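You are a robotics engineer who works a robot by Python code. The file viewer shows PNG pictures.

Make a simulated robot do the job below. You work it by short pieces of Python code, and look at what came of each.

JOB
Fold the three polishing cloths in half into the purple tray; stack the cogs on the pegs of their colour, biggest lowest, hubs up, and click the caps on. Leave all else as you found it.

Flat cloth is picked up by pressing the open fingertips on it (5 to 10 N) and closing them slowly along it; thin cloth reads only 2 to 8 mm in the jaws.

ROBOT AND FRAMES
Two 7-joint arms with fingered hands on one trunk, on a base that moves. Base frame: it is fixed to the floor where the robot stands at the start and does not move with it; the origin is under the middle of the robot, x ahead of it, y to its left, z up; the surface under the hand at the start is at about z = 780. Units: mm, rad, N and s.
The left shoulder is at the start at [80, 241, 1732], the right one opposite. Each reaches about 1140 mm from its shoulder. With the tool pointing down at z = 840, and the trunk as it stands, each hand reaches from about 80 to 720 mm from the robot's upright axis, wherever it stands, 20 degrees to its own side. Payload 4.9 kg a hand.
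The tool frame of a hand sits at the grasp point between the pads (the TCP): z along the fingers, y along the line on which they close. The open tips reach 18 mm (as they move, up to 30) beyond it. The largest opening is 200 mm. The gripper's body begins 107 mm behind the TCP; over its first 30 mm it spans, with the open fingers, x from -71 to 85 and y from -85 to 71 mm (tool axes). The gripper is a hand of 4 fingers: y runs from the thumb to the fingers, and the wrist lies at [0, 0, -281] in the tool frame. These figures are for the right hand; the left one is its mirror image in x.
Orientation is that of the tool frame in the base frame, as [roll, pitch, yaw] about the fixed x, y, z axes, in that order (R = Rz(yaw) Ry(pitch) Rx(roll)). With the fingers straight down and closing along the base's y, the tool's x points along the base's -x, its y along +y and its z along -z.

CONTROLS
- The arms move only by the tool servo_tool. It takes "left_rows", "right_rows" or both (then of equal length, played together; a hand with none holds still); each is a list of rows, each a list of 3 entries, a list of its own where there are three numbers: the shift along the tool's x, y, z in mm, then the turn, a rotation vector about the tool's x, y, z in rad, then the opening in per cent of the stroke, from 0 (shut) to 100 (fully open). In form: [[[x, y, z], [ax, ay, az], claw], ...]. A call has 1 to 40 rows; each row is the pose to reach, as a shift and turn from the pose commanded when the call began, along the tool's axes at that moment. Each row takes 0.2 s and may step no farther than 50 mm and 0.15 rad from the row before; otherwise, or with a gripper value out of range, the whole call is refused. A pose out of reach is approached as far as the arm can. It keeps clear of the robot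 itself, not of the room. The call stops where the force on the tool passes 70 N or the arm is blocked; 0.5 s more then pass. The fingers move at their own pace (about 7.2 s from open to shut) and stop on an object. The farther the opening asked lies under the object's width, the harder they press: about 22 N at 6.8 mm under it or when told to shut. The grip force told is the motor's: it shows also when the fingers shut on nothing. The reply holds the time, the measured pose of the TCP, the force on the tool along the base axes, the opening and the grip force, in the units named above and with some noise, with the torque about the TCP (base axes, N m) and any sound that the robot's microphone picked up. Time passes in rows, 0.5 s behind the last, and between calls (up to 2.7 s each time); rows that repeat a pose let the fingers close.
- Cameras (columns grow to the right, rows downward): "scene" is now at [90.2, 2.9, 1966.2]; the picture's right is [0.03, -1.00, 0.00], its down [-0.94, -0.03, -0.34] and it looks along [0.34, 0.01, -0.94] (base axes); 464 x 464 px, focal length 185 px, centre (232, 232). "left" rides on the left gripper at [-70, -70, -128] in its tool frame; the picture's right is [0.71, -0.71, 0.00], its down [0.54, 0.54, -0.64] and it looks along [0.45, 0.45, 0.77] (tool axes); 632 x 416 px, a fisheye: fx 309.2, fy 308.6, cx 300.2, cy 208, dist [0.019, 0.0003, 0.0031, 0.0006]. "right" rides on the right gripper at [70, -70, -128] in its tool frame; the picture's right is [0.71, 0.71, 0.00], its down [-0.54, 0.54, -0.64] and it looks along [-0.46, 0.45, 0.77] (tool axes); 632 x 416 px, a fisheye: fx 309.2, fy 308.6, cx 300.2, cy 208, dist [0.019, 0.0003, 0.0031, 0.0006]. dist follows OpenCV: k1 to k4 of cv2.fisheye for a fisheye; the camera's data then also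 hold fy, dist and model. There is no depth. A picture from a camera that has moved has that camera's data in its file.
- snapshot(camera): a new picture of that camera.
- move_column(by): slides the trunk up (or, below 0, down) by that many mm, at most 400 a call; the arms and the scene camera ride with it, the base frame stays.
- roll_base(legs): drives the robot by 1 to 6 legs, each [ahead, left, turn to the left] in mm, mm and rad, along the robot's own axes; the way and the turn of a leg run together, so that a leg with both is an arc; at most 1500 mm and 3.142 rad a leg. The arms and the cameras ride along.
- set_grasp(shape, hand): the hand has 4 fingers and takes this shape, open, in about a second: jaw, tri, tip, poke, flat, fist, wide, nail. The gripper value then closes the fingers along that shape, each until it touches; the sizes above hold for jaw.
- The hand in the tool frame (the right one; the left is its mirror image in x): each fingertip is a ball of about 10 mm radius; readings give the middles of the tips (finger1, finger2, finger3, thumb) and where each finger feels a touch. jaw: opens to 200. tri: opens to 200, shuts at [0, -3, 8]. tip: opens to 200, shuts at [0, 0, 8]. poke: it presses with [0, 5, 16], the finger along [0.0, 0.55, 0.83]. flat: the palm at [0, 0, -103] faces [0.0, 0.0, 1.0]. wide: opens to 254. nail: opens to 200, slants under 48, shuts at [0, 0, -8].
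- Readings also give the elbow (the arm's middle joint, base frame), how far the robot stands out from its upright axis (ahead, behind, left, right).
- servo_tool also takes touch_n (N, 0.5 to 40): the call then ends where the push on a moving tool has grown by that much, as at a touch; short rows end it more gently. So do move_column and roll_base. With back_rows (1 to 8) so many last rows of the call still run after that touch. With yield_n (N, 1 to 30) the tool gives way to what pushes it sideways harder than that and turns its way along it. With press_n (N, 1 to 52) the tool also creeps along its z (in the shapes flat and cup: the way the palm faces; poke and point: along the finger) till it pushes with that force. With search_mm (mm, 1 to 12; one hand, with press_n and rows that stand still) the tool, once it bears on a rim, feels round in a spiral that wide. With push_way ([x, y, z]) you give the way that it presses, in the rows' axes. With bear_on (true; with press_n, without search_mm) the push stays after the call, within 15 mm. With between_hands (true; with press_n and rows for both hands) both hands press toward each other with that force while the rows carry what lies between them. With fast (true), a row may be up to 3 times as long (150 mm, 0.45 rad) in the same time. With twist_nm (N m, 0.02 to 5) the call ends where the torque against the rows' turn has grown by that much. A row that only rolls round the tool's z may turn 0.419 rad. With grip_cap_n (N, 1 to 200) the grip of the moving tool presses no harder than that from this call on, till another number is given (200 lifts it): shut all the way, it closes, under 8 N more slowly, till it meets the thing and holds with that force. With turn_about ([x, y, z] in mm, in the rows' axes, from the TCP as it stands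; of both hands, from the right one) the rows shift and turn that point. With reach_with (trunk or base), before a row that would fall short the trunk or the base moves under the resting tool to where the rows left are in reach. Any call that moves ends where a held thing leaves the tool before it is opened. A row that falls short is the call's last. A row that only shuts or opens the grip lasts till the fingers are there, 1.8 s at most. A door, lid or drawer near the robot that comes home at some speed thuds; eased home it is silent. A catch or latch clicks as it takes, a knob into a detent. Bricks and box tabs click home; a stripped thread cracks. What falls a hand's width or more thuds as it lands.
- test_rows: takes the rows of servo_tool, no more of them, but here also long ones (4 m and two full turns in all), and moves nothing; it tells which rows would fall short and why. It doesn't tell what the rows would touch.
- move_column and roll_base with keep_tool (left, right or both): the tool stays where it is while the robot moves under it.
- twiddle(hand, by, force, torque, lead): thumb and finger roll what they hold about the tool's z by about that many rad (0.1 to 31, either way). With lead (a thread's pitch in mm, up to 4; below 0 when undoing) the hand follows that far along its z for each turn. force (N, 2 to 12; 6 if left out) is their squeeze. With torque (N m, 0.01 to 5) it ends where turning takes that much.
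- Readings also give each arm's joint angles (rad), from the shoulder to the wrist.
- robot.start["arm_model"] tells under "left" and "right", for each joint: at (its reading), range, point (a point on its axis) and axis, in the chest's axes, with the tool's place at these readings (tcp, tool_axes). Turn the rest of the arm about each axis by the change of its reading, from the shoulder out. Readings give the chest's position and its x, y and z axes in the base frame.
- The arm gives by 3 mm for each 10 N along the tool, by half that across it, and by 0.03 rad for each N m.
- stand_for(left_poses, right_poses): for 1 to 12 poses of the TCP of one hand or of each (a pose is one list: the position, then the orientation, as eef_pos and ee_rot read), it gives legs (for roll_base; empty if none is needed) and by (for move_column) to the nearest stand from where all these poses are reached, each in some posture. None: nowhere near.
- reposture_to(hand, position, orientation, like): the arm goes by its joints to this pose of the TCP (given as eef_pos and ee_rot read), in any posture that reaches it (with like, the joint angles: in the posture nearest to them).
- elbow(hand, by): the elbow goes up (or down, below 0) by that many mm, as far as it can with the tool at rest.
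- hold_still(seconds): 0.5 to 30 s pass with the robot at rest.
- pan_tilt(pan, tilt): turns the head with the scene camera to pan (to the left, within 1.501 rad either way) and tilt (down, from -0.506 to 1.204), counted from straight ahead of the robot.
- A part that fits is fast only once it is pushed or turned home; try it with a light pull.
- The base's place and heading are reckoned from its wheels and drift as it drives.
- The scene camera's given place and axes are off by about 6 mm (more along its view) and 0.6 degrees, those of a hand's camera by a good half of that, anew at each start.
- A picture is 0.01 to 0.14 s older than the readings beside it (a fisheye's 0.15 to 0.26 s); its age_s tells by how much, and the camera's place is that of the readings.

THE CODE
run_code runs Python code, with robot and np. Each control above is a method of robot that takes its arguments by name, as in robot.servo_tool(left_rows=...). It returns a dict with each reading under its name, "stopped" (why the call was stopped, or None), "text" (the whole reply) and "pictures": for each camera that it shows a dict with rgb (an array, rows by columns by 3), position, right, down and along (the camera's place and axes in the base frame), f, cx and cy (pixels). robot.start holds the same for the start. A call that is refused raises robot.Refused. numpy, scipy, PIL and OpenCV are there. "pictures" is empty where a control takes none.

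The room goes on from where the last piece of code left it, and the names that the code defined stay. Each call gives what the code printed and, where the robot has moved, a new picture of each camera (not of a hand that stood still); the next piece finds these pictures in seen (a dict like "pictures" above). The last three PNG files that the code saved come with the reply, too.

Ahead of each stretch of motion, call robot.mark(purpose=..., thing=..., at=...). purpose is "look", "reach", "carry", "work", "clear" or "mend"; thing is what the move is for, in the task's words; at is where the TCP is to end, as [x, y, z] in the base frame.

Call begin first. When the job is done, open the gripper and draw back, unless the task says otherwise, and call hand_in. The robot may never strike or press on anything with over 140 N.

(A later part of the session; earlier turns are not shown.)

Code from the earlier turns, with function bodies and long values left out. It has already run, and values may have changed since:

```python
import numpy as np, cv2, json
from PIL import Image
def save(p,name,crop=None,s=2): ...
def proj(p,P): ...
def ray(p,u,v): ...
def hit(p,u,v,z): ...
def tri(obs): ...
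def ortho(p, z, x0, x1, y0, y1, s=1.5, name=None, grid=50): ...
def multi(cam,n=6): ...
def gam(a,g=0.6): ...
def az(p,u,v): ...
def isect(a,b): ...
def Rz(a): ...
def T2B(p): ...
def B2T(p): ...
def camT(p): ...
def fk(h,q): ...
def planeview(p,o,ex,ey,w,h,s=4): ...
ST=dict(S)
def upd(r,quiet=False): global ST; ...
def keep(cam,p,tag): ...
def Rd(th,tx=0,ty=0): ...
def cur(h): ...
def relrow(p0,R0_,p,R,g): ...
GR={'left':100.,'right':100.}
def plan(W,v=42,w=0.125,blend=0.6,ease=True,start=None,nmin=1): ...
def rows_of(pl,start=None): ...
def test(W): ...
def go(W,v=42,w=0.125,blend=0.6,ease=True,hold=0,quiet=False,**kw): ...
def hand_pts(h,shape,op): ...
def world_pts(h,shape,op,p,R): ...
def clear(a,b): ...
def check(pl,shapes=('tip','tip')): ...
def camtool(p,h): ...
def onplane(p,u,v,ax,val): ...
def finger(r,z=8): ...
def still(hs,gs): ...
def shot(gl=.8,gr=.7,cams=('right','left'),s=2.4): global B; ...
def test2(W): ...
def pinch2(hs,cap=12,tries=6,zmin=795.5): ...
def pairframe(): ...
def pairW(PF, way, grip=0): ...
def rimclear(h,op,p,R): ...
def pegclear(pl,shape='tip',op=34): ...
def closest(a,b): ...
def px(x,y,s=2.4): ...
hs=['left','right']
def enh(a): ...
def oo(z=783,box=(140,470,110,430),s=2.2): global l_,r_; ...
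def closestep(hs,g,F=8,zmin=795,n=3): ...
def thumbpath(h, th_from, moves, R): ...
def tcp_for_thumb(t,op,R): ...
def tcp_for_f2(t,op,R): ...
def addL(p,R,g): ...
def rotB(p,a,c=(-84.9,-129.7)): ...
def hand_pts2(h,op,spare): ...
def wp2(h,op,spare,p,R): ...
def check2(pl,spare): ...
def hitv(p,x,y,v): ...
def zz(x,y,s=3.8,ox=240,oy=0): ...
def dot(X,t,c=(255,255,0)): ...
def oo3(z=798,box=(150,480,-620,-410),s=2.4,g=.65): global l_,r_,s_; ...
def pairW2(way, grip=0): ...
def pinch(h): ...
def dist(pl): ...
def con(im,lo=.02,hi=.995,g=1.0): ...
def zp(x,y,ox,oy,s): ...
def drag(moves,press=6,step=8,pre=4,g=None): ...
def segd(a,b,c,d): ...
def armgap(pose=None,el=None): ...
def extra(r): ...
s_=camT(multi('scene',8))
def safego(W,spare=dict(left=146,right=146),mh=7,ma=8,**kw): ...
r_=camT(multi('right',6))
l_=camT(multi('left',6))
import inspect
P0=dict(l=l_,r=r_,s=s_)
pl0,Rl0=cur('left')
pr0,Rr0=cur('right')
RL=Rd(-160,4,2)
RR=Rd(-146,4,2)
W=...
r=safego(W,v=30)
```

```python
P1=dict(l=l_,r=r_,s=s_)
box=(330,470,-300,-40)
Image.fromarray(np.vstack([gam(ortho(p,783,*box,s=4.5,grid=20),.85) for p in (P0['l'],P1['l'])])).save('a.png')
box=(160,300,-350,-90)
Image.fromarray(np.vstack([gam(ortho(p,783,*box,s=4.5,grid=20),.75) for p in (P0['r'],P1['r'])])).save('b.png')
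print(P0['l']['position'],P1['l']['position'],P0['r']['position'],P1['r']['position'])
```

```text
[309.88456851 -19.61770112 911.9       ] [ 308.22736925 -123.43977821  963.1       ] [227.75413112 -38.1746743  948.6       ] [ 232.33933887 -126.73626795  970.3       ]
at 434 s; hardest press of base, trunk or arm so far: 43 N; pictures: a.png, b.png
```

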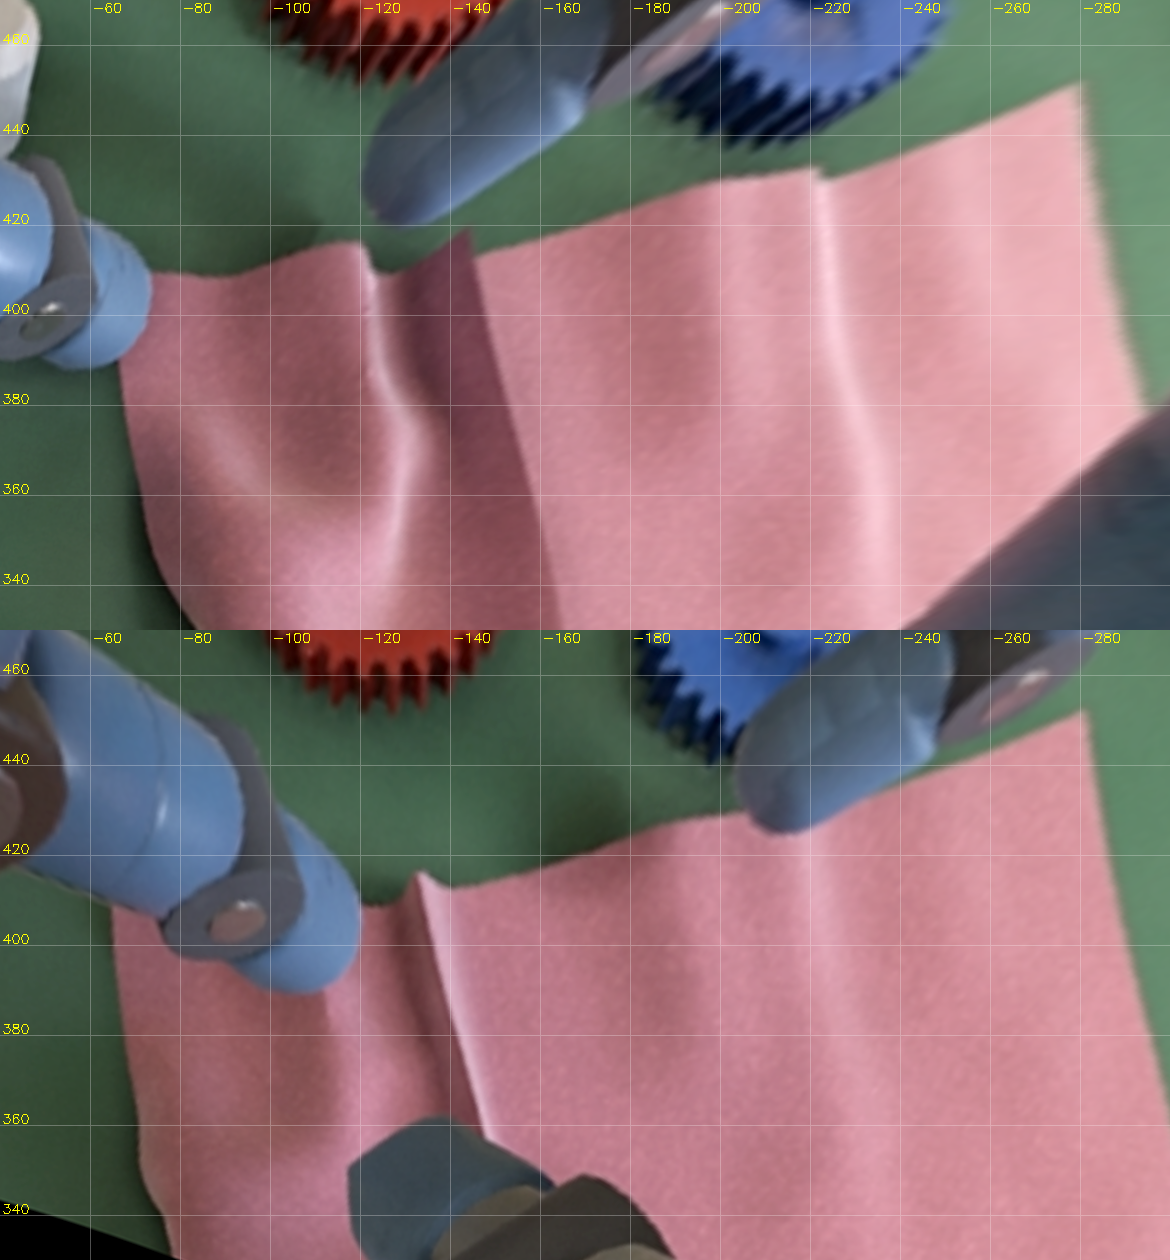

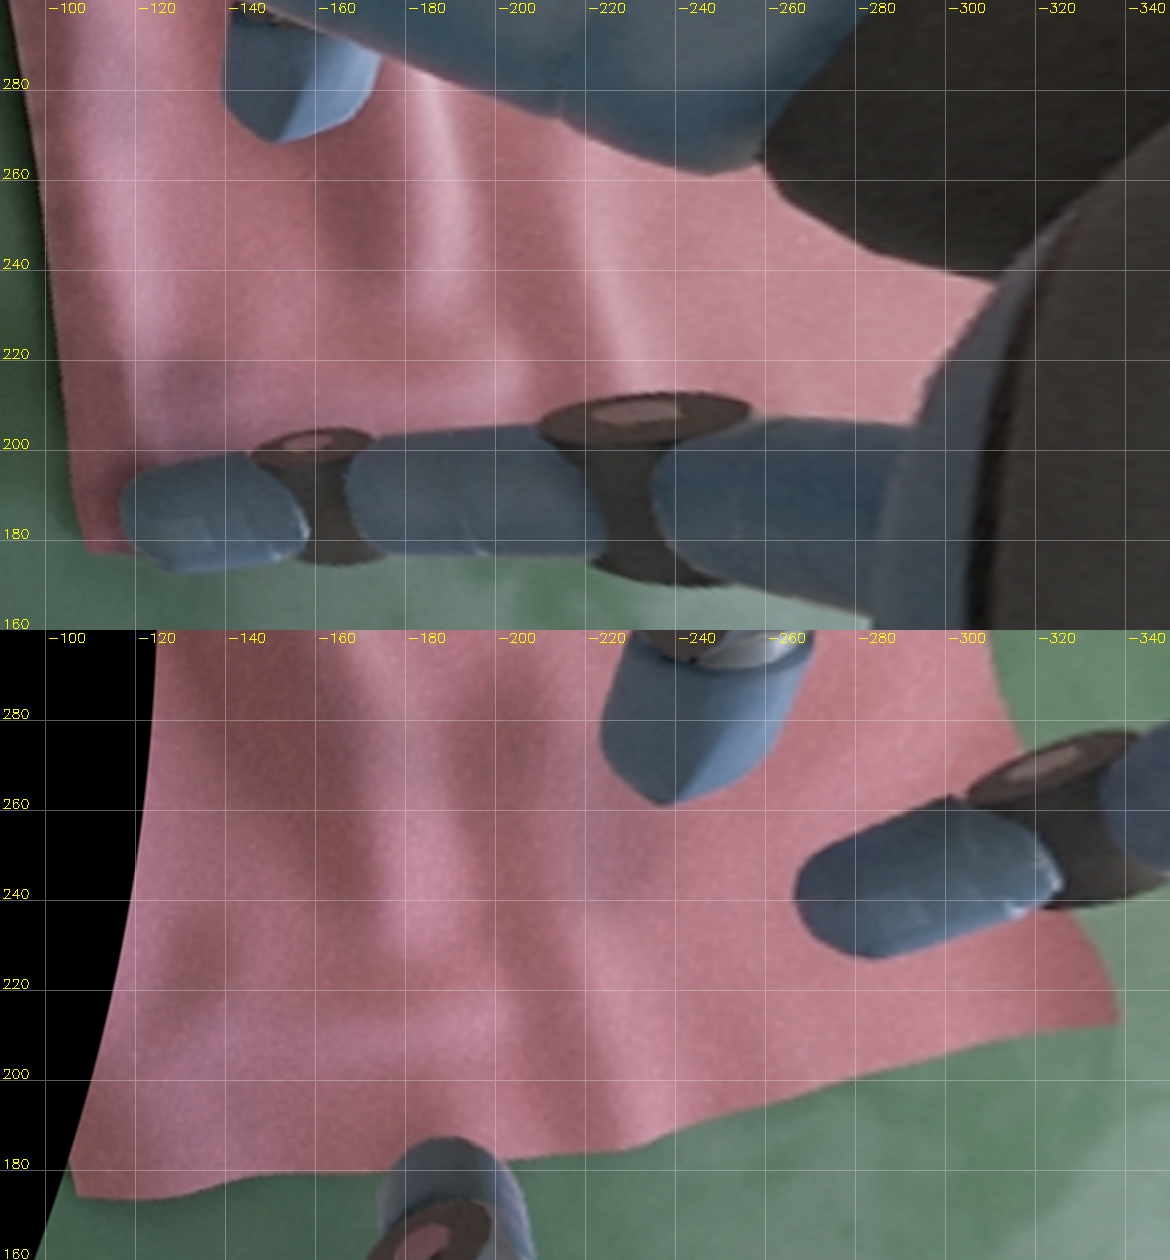

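```python
RL=Rd(-156,0,2.5); RR=Rd(-152,0,0)
W={'left':[((394,-175.5,815),RL,25),((394,-175.8,804),RL,25)],
   'right':[((209,-212,815),RR,25),((209,-212,804),RR,25)]}
robot.mark(purpose='reach',thing='pink polishing cloth',at=T2B(np.array([394,-175.8,800.])).tolist())
r=safego(W,v=12,w=0.08)
if r is not None:
    r=upd(robot.servo_tool(press_n=9,**still(hs,[25]*5))); extra(r)
    print(ST['left_fingertips'],ST['right_fingertips'])
    oo3(783,(120,520,-420,20),s=1.5); shot(s=1.6)
```

```text
rows 5 hands 11 arms 30 []
t=435.9 stopped=None
 left T[ 394.3 -175.7  804.1] F[0.7 0.8 1.5] open 49.6 grip 0.1
 right T[ 208.8 -211.6  804.3] F[ 1.1 -0.3  0.3] open 47.6 grip 0.0
[] armgap 32
t=437.6 stopped=None
 left T[ 394.1 -175.6  799.8] F[-0.5  1.4  9.2] open 51.0 grip 0.1
 right T[ 209.3 -211.1  799.7] F[-2.5 -0.7 10.6] open 50.7 grip 0.0
[] armgap 34
[[-145.6, -0.8, -12.6], [0.7, 34.0, 8.6], [146.7, -0.2, -12.3], [-0.3, -34.9, 7.7]] [[145.8, 0.2, -14.4], [-0.4, 34.7, 8.0], [-144.6, 0.3, -11.3], [-0.1, -34.5, 7.4]]
at 438 s; hardest press of base, trunk or arm so far: 43 N; pictures: scene, right, left, o.png, r.png, l.png
```

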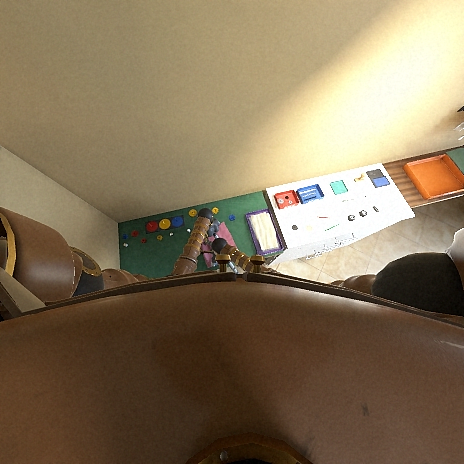

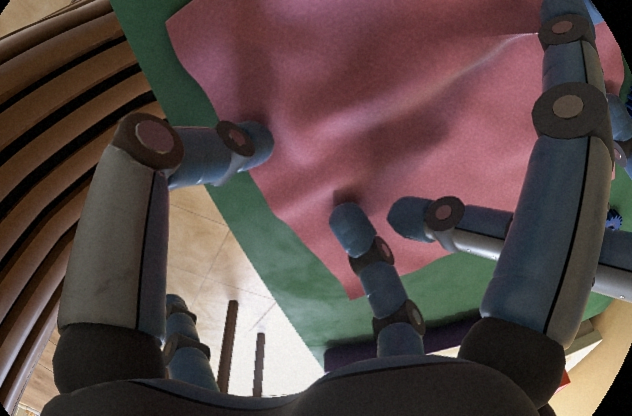

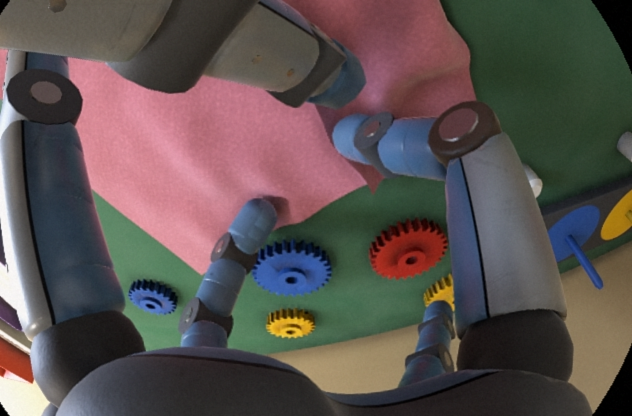

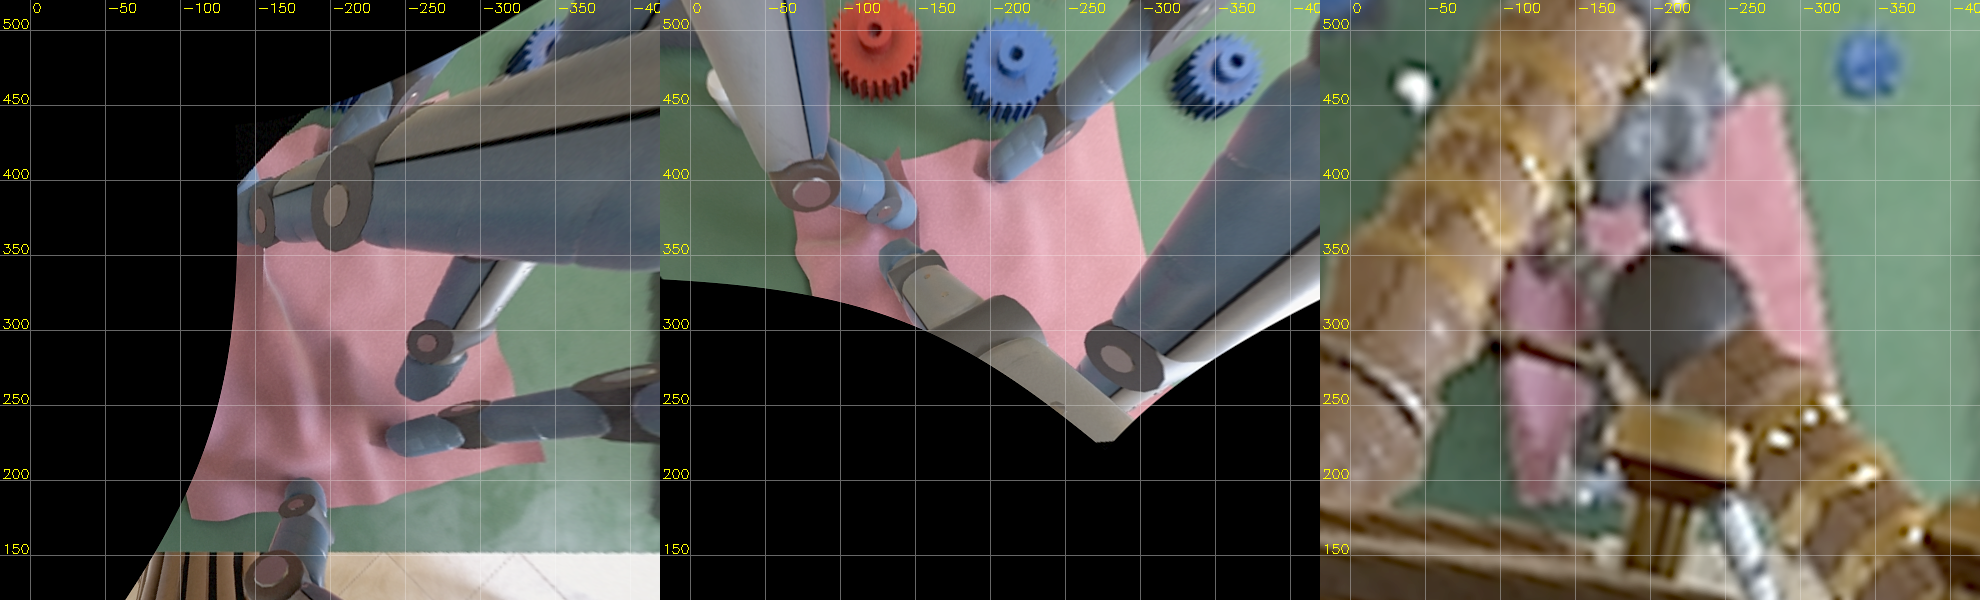

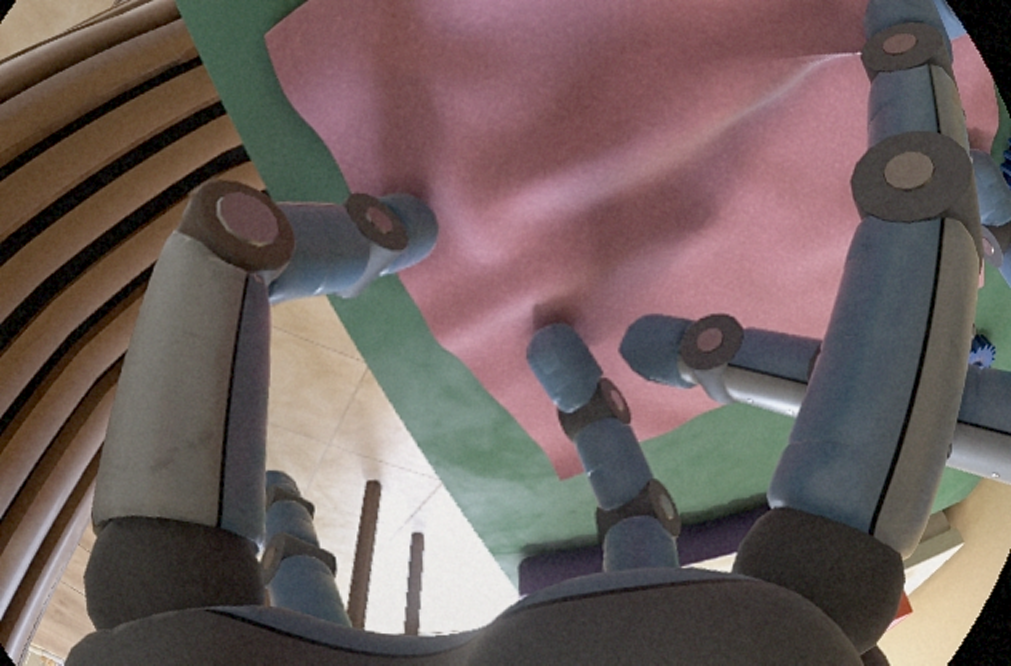

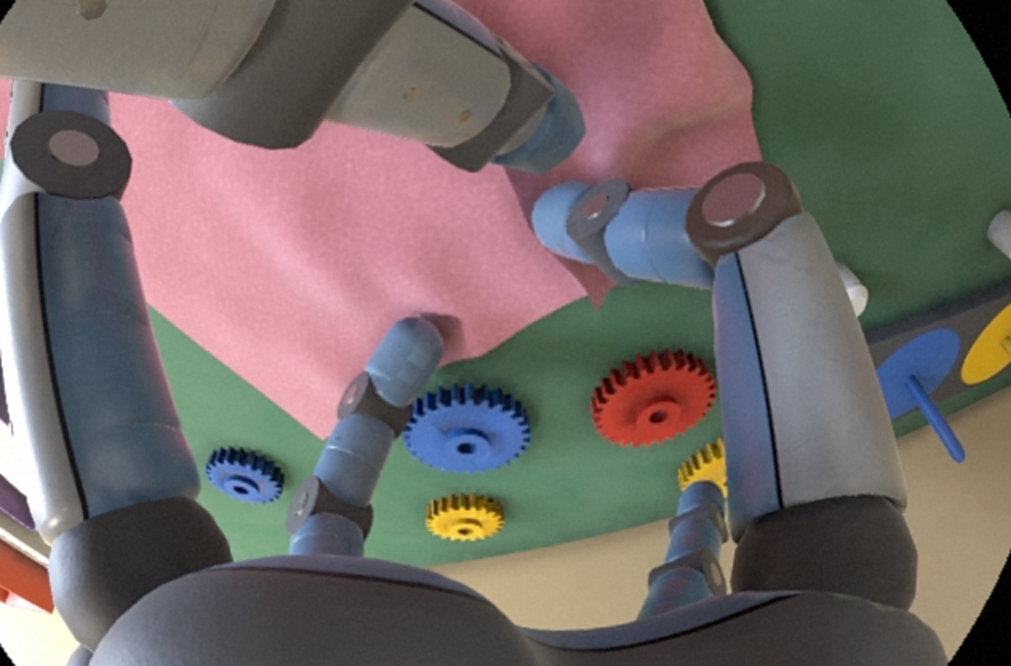

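```python
print([ (k,ST[k]) for k in ST if 'touch' in k])
P2=dict(l=l_,r=r_,s=s_)
robot.mark(purpose='work',thing='pink polishing cloth',at=T2B(np.array([394,-175.8,800.])).tolist())
r=upd(robot.servo_tool(press_n=9,**still(hs,[22.5,20,17.5,15,12.5,10]))); extra(r); GR['left']=GR['right']=10
print([ (k,ST[k]) for k in ST if 'touch' in k]); print(ST['left_fingertips'],ST['right_fingertips'])
oo3(783,(120,520,-420,20),s=1.5); shot(s=1.6)
```

```text
[('left_touch', [None, None, None, [-4.8, -28.6, 18.3]]), ('right_touch', [None, None, None, [0.4, -45.4, 19.2]])]
t=440.7 stopped=None
 left T[ 395.2 -175.6  796.4] F[-1.9  0.9  8.9] open 20.1 grip 7.0
 right T[ 209.4 -209.1  793.3] F[-1.4  2.6  7.5] open 24.1 grip 11.6
['left_touch: [-, -, [120.9, -0.6, 11.2], -]', 'right_touch: [-, -, -, [-3.9, -11.4, 13.0]]'] armgap 38
[('left_touch', [None, None, [120.9, -0.6, 11.2], None]), ('right_touch', [None, None, None, [-3.9, -11.4, 13.0]])]
[[-123.6, -1.2, 2.1], [-0.1, 5.8, 0.1], [121.2, -0.6, 3.1], [0.3, -11.1, 2.7]] [[119.2, 0.5, 3.9], [0.5, 7.7, 0.2], [-117.5, 0.8, 5.3], [0.1, -11.5, 2.2]]
at 442 s; hardest press of base, trunk or arm so far: 43 N; pictures: scene, right, left, o.png, r.png, l.png
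```

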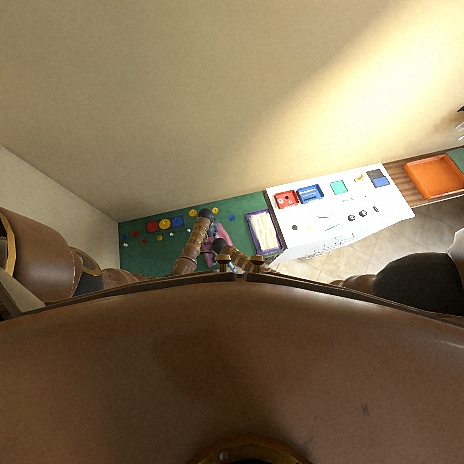

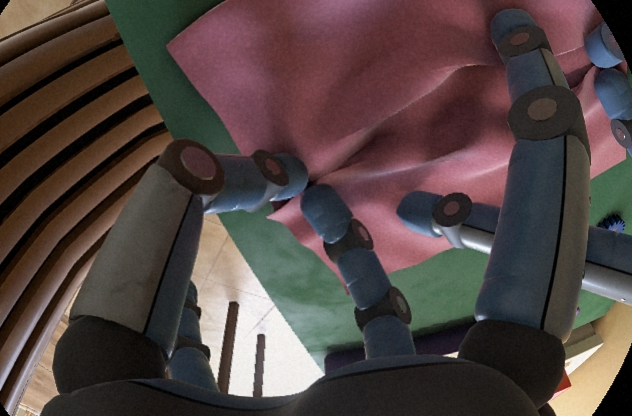

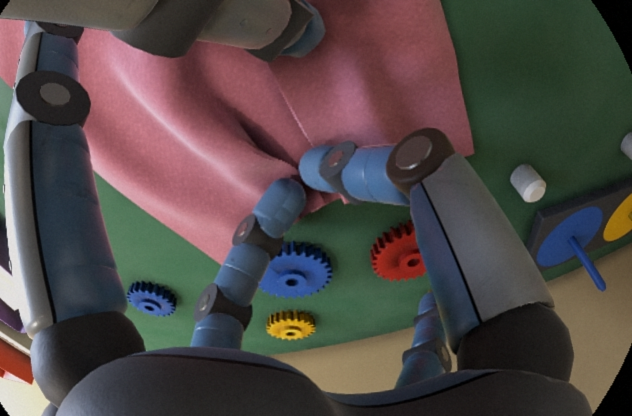

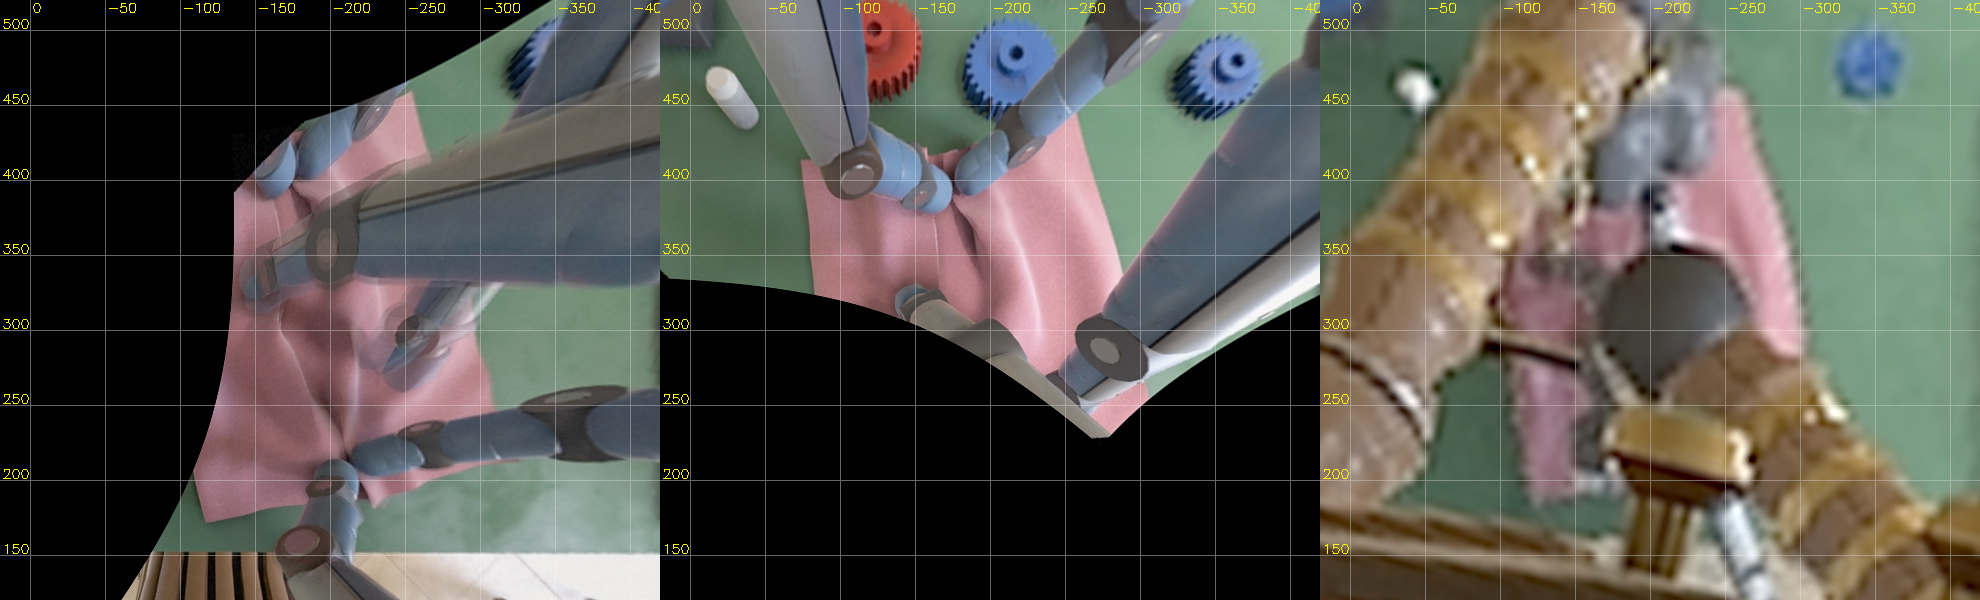

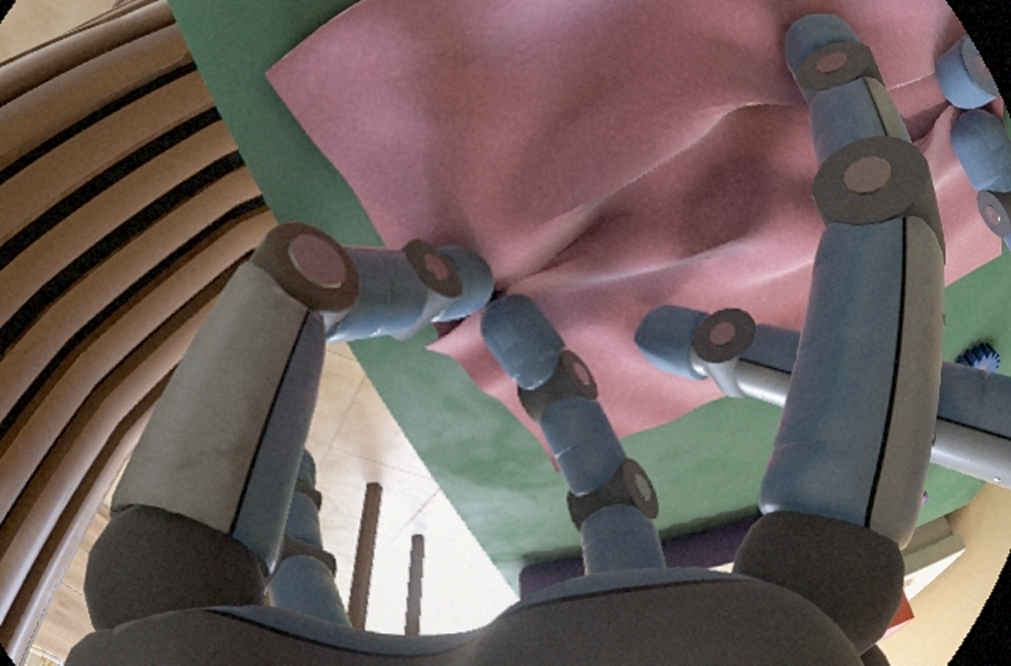

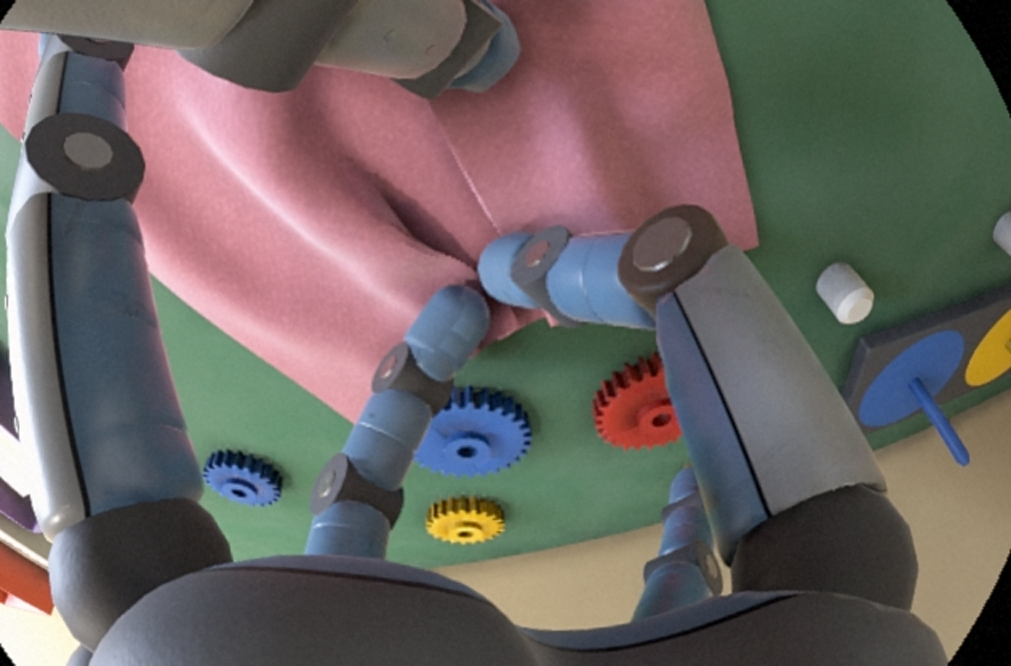

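```python
P3=dict(l=l_,r=r_,s=s_)
l_=camT(multi('left',6)); r_=camT(multi('right',6))
a=gam(l_['rgb'][110:260,220:400],.8); b=gam(r_['rgb'][110:260,220:400],.65)
Image.fromarray(np.hstack([cv2.resize(x,None,fx=5,fy=5,interpolation=cv2.INTER_CUBIC) for x in(a,b)])).save('a.png')
save(gam(r_['rgb'],.65),'b.png',(520,0,632,160),6)
print(r['text'])
```

```text
time_s: 440.7
left_eef_pos: [428.6, -57.4, 796.4]
left_ee_rot: [-3.142, -0.04, 0.705]
left_ft_force: [-2.1, 0.3, 8.9]
left_mean force: [-2.03, 0.8, 7.71]
left_ft_torque: [0.24, -0.1, 0.04]
left_opening: 20.1
left_gripper_force: 7.0
left_shape: tip
left_fingertips: [[-123.6, -1.2, 2.1], [-0.1, 5.8, 0.1], [121.2, -0.6, 3.1], [0.3, -11.1, 2.7]]
left_touch: [-, -, [120.9, -0.6, 11.2], -]
left_joint angles: [0.815, -0.033, -0.991, 1.253, -0.063, -1.21, -0.665]
left_elbow: [50.0, 6.0, 1253.0]
right_eef_pos: [259.7, -141.8, 793.3]
right_ee_rot: [-3.133, -0.009, 0.773]
right_ft_force: [-2.1, 2.1, 7.5]
right_mean force: [-0.92, 0.29, 6.39]
right_ft_torque: [0.14, 0.09, 0.0]
right_opening: 24.1
right_gripper_force: 11.6
right_shape: tip
right_fingertips: [[119.2, 0.5, 3.9], [0.5, 7.7, 0.2], [-117.5, 0.8, 5.3], [0.1, -11.5, 2.2]]
right_touch: [-, -, -, [-3.9, -11.4, 13.0]]
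right_joint angles: [-1.337, -0.054, 0.387, 1.279, 0.028, -1.22, 1.733]
right_elbow: [36.0, -448.0, 1252.0]
left joints allow a turn about the tool's z of: [2.269, -3.665]
right joints allow a turn about the tool's z of: [1.222, -4.712]
trunk travel left (down, up): [-718.0, 122.0]
robot x, y, heading: [-57.0, -215.6, -0.001]
stands out: [600.0, 300.0, 350.0, 330.0]
chest position: [-59.8, -215.2, 1700.2]
chest axes: [[1.0, -0.0041, -0.0012], [0.0041, 1.0, -0.0006], [0.0012, 0.0006, 1.0]]
head pan, tilt: [0.031, 1.22]
hardest press of base, trunk or arm so far: 43 N
at 442 s; hardest press of base, trunk or arm so far: 43 N; pictures: a.png, b.png
```

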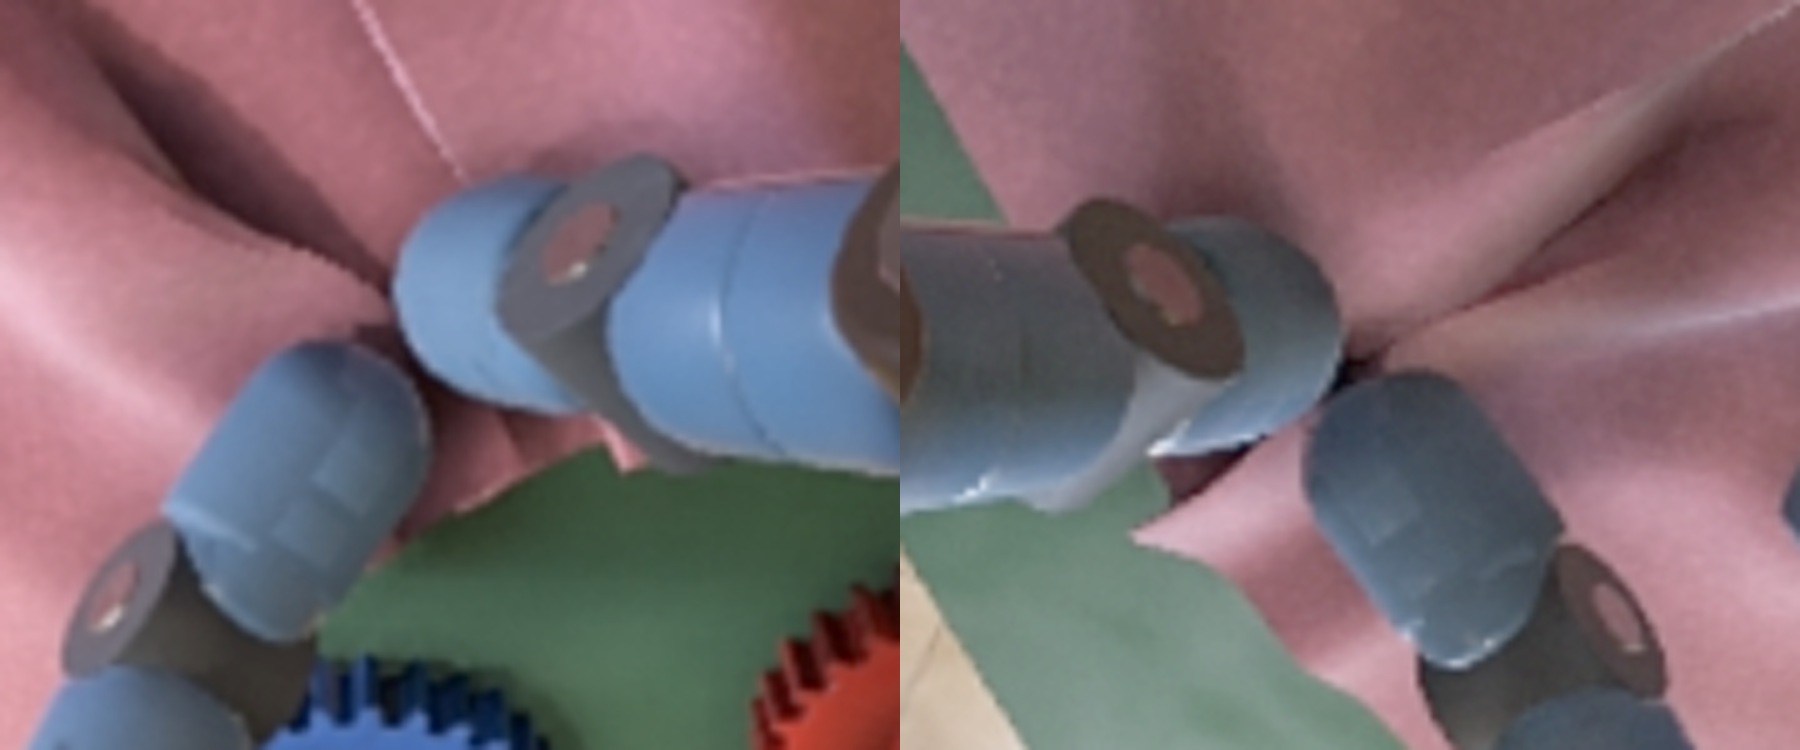

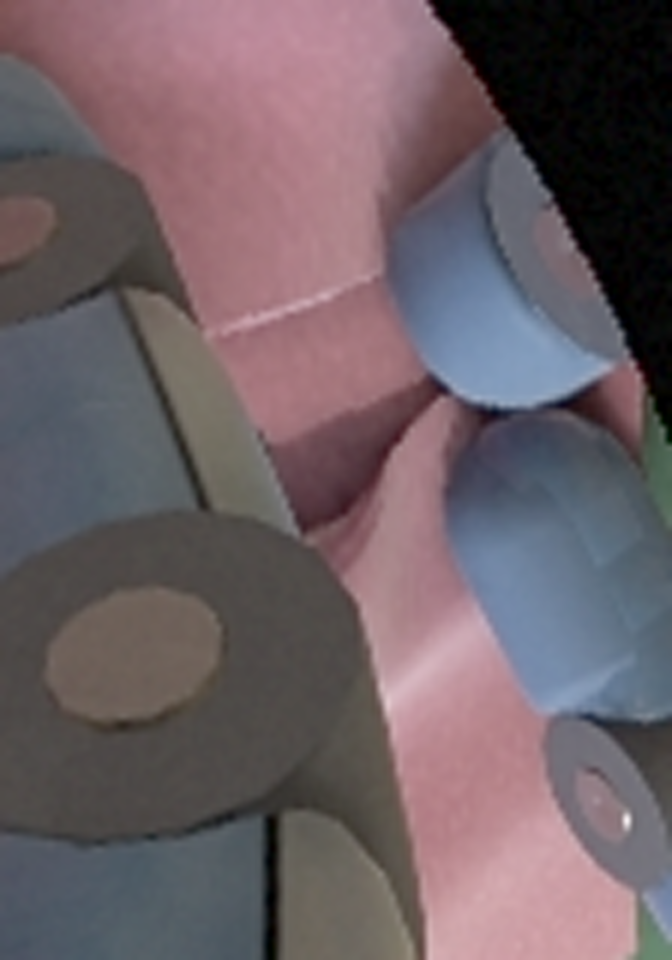

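```python
pl0,Rl0=cur('left'); pr0,Rr0=cur('right')
W={'left':[(pl0+[0,0,10],Rl0,10),((pl0[0],pl0[1],824),Rl0,4)],'right':[(pr0+[0,0,10],Rr0,4),((pr0[0],pr0[1],824),Rr0,0)]}
robot.mark(purpose='carry',thing='pink polishing cloth',at=T2B(np.array([395,-175.6,824.])).tolist())
r=go(W,v=7); extra(r); print(ST['left_fingertips'],ST['right_fingertips'])
oo3(783,(120,520,-420,20),s=1.5); shot(s=1.6)
```

```text
t=443.4 stopped=stopped in row 5 (left hand): the held thing left the tool; the commanded pose is now the measured one
 left T[ 394.8 -175.5  818. ] F[-0.1  0.7  1.6] open 12.9 grip 0.8
 right T[ 209.4 -211.6  818. ] F[-0.4 -0.2 -1.6] open 13.9 grip 12.1
[] armgap 28
[[-139.6, 0.1, -6.6], [-0.5, 8.3, 4.8], [139.3, -1.0, -6.9], [0.6, -12.3, 5.9]] [[117.7, -0.3, 5.7], [0.4, 7.2, 1.5], [-117.2, 0.5, 6.5], [1.1, -10.6, 4.3]]
at 443 s; hardest press of base, trunk or arm so far: 43 N; pictures: scene, right, left, o.png, r.png, l.png
```

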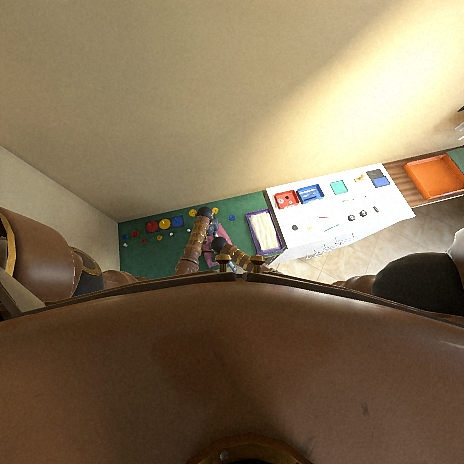

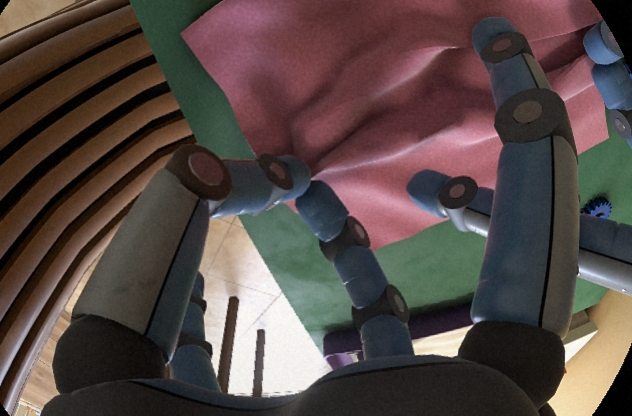

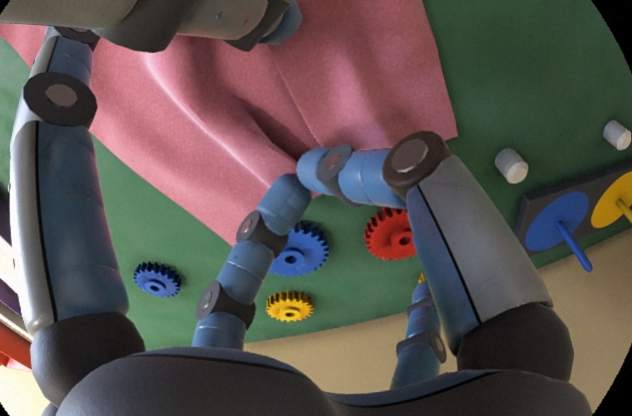

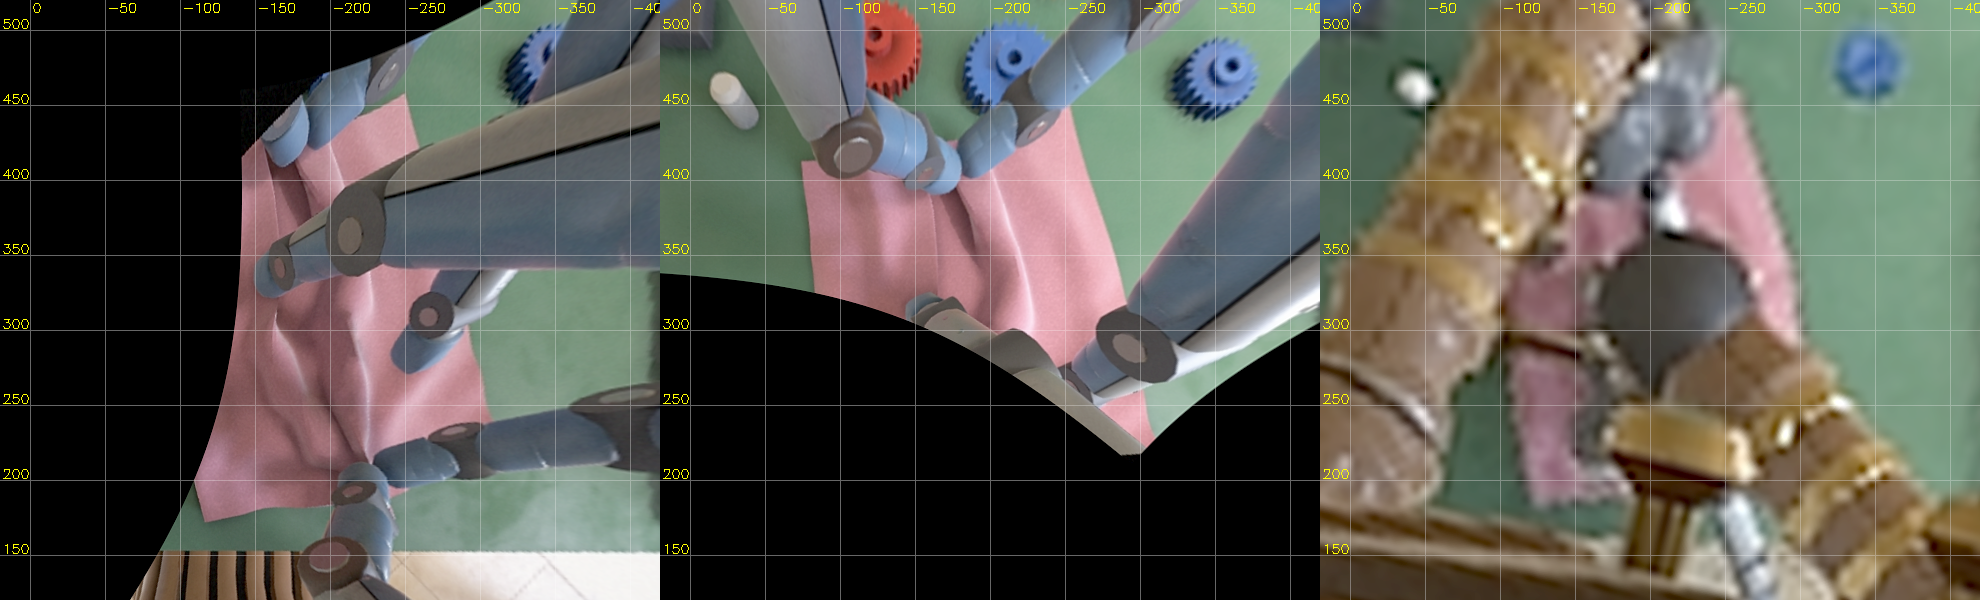

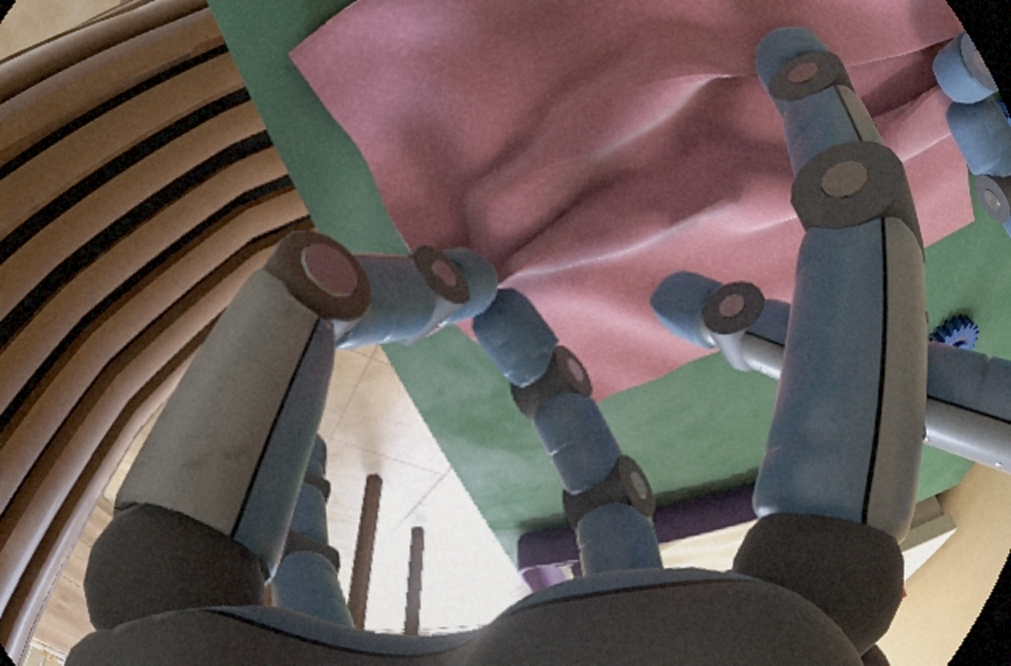

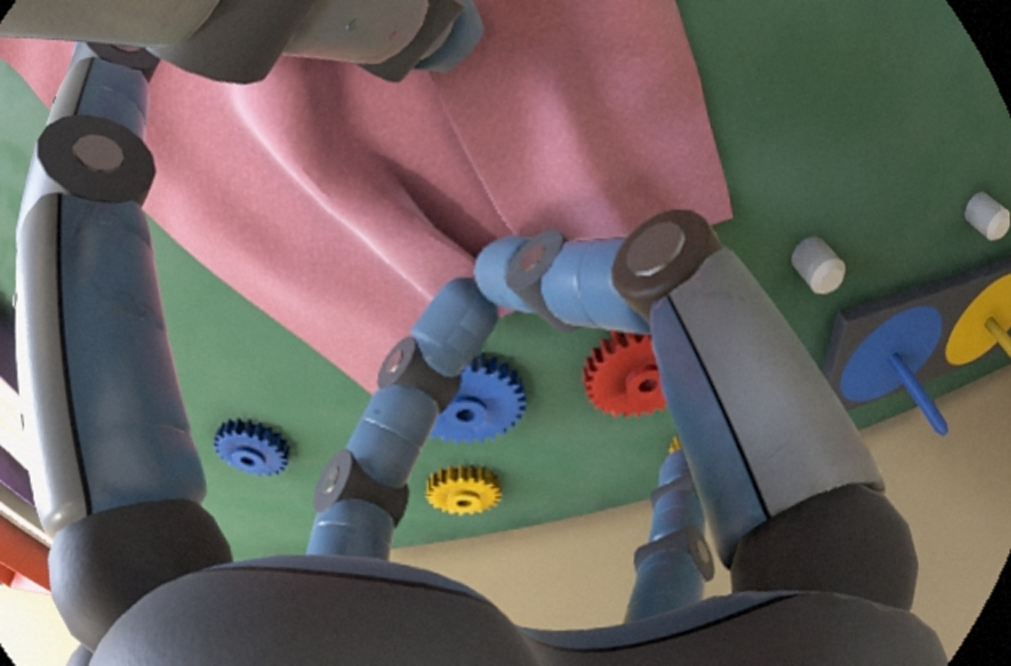

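```python
pl0,Rl0=cur('left'); pr0,Rr0=cur('right')
for (L,thl,Rr_,thr) in [((396,-171),-150,(211,-210.5),-154),((398,-171),-153,(210,-210.5),-156),((398,-171),-155,(210,-210.5),-158),((400,-170),-155,(209,-210.5),-156)]:
    for (ol,orr) in[(56,76),(120,120)]:
        a=wp2('left',ol,146,np.r_[L,801],Rd(thl,0,2.5)); b=wp2('right',orr,146,np.r_[Rr_,801],Rd(thr,0,0))
        print(L,thl,Rr_,thr,ol,round(clear(a,b),1))
print(ST['left_opening'],ST['right_opening'])
l_=camT(multi('left',4)); r_=camT(multi('right',4))
Image.fromarray(np.hstack([gam(ortho(p,783,150,480,-330,-60,s=3,grid=20),g) for p,g in ((r_,.65),(l_,.8))])).save('a.png')
```

```text
(396, -171) -150 (211, -210.5) -154 56 13.3
(396, -171) -150 (211, -210.5) -154 120 13.3
(398, -171) -153 (210, -210.5) -156 56 19.3
(398, -171) -153 (210, -210.5) -156 120 19.3
(398, -171) -155 (210, -210.5) -158 56 12.9
(398, -171) -155 (210, -210.5) -158 120 12.9
(400, -170) -155 (209, -210.5) -156 56 16.7
(400, -170) -155 (209, -210.5) -156 120 16.7
12.9 13.9
at 443 s; hardest press of base, trunk or arm so far: 43 N; pictures: a.png
```

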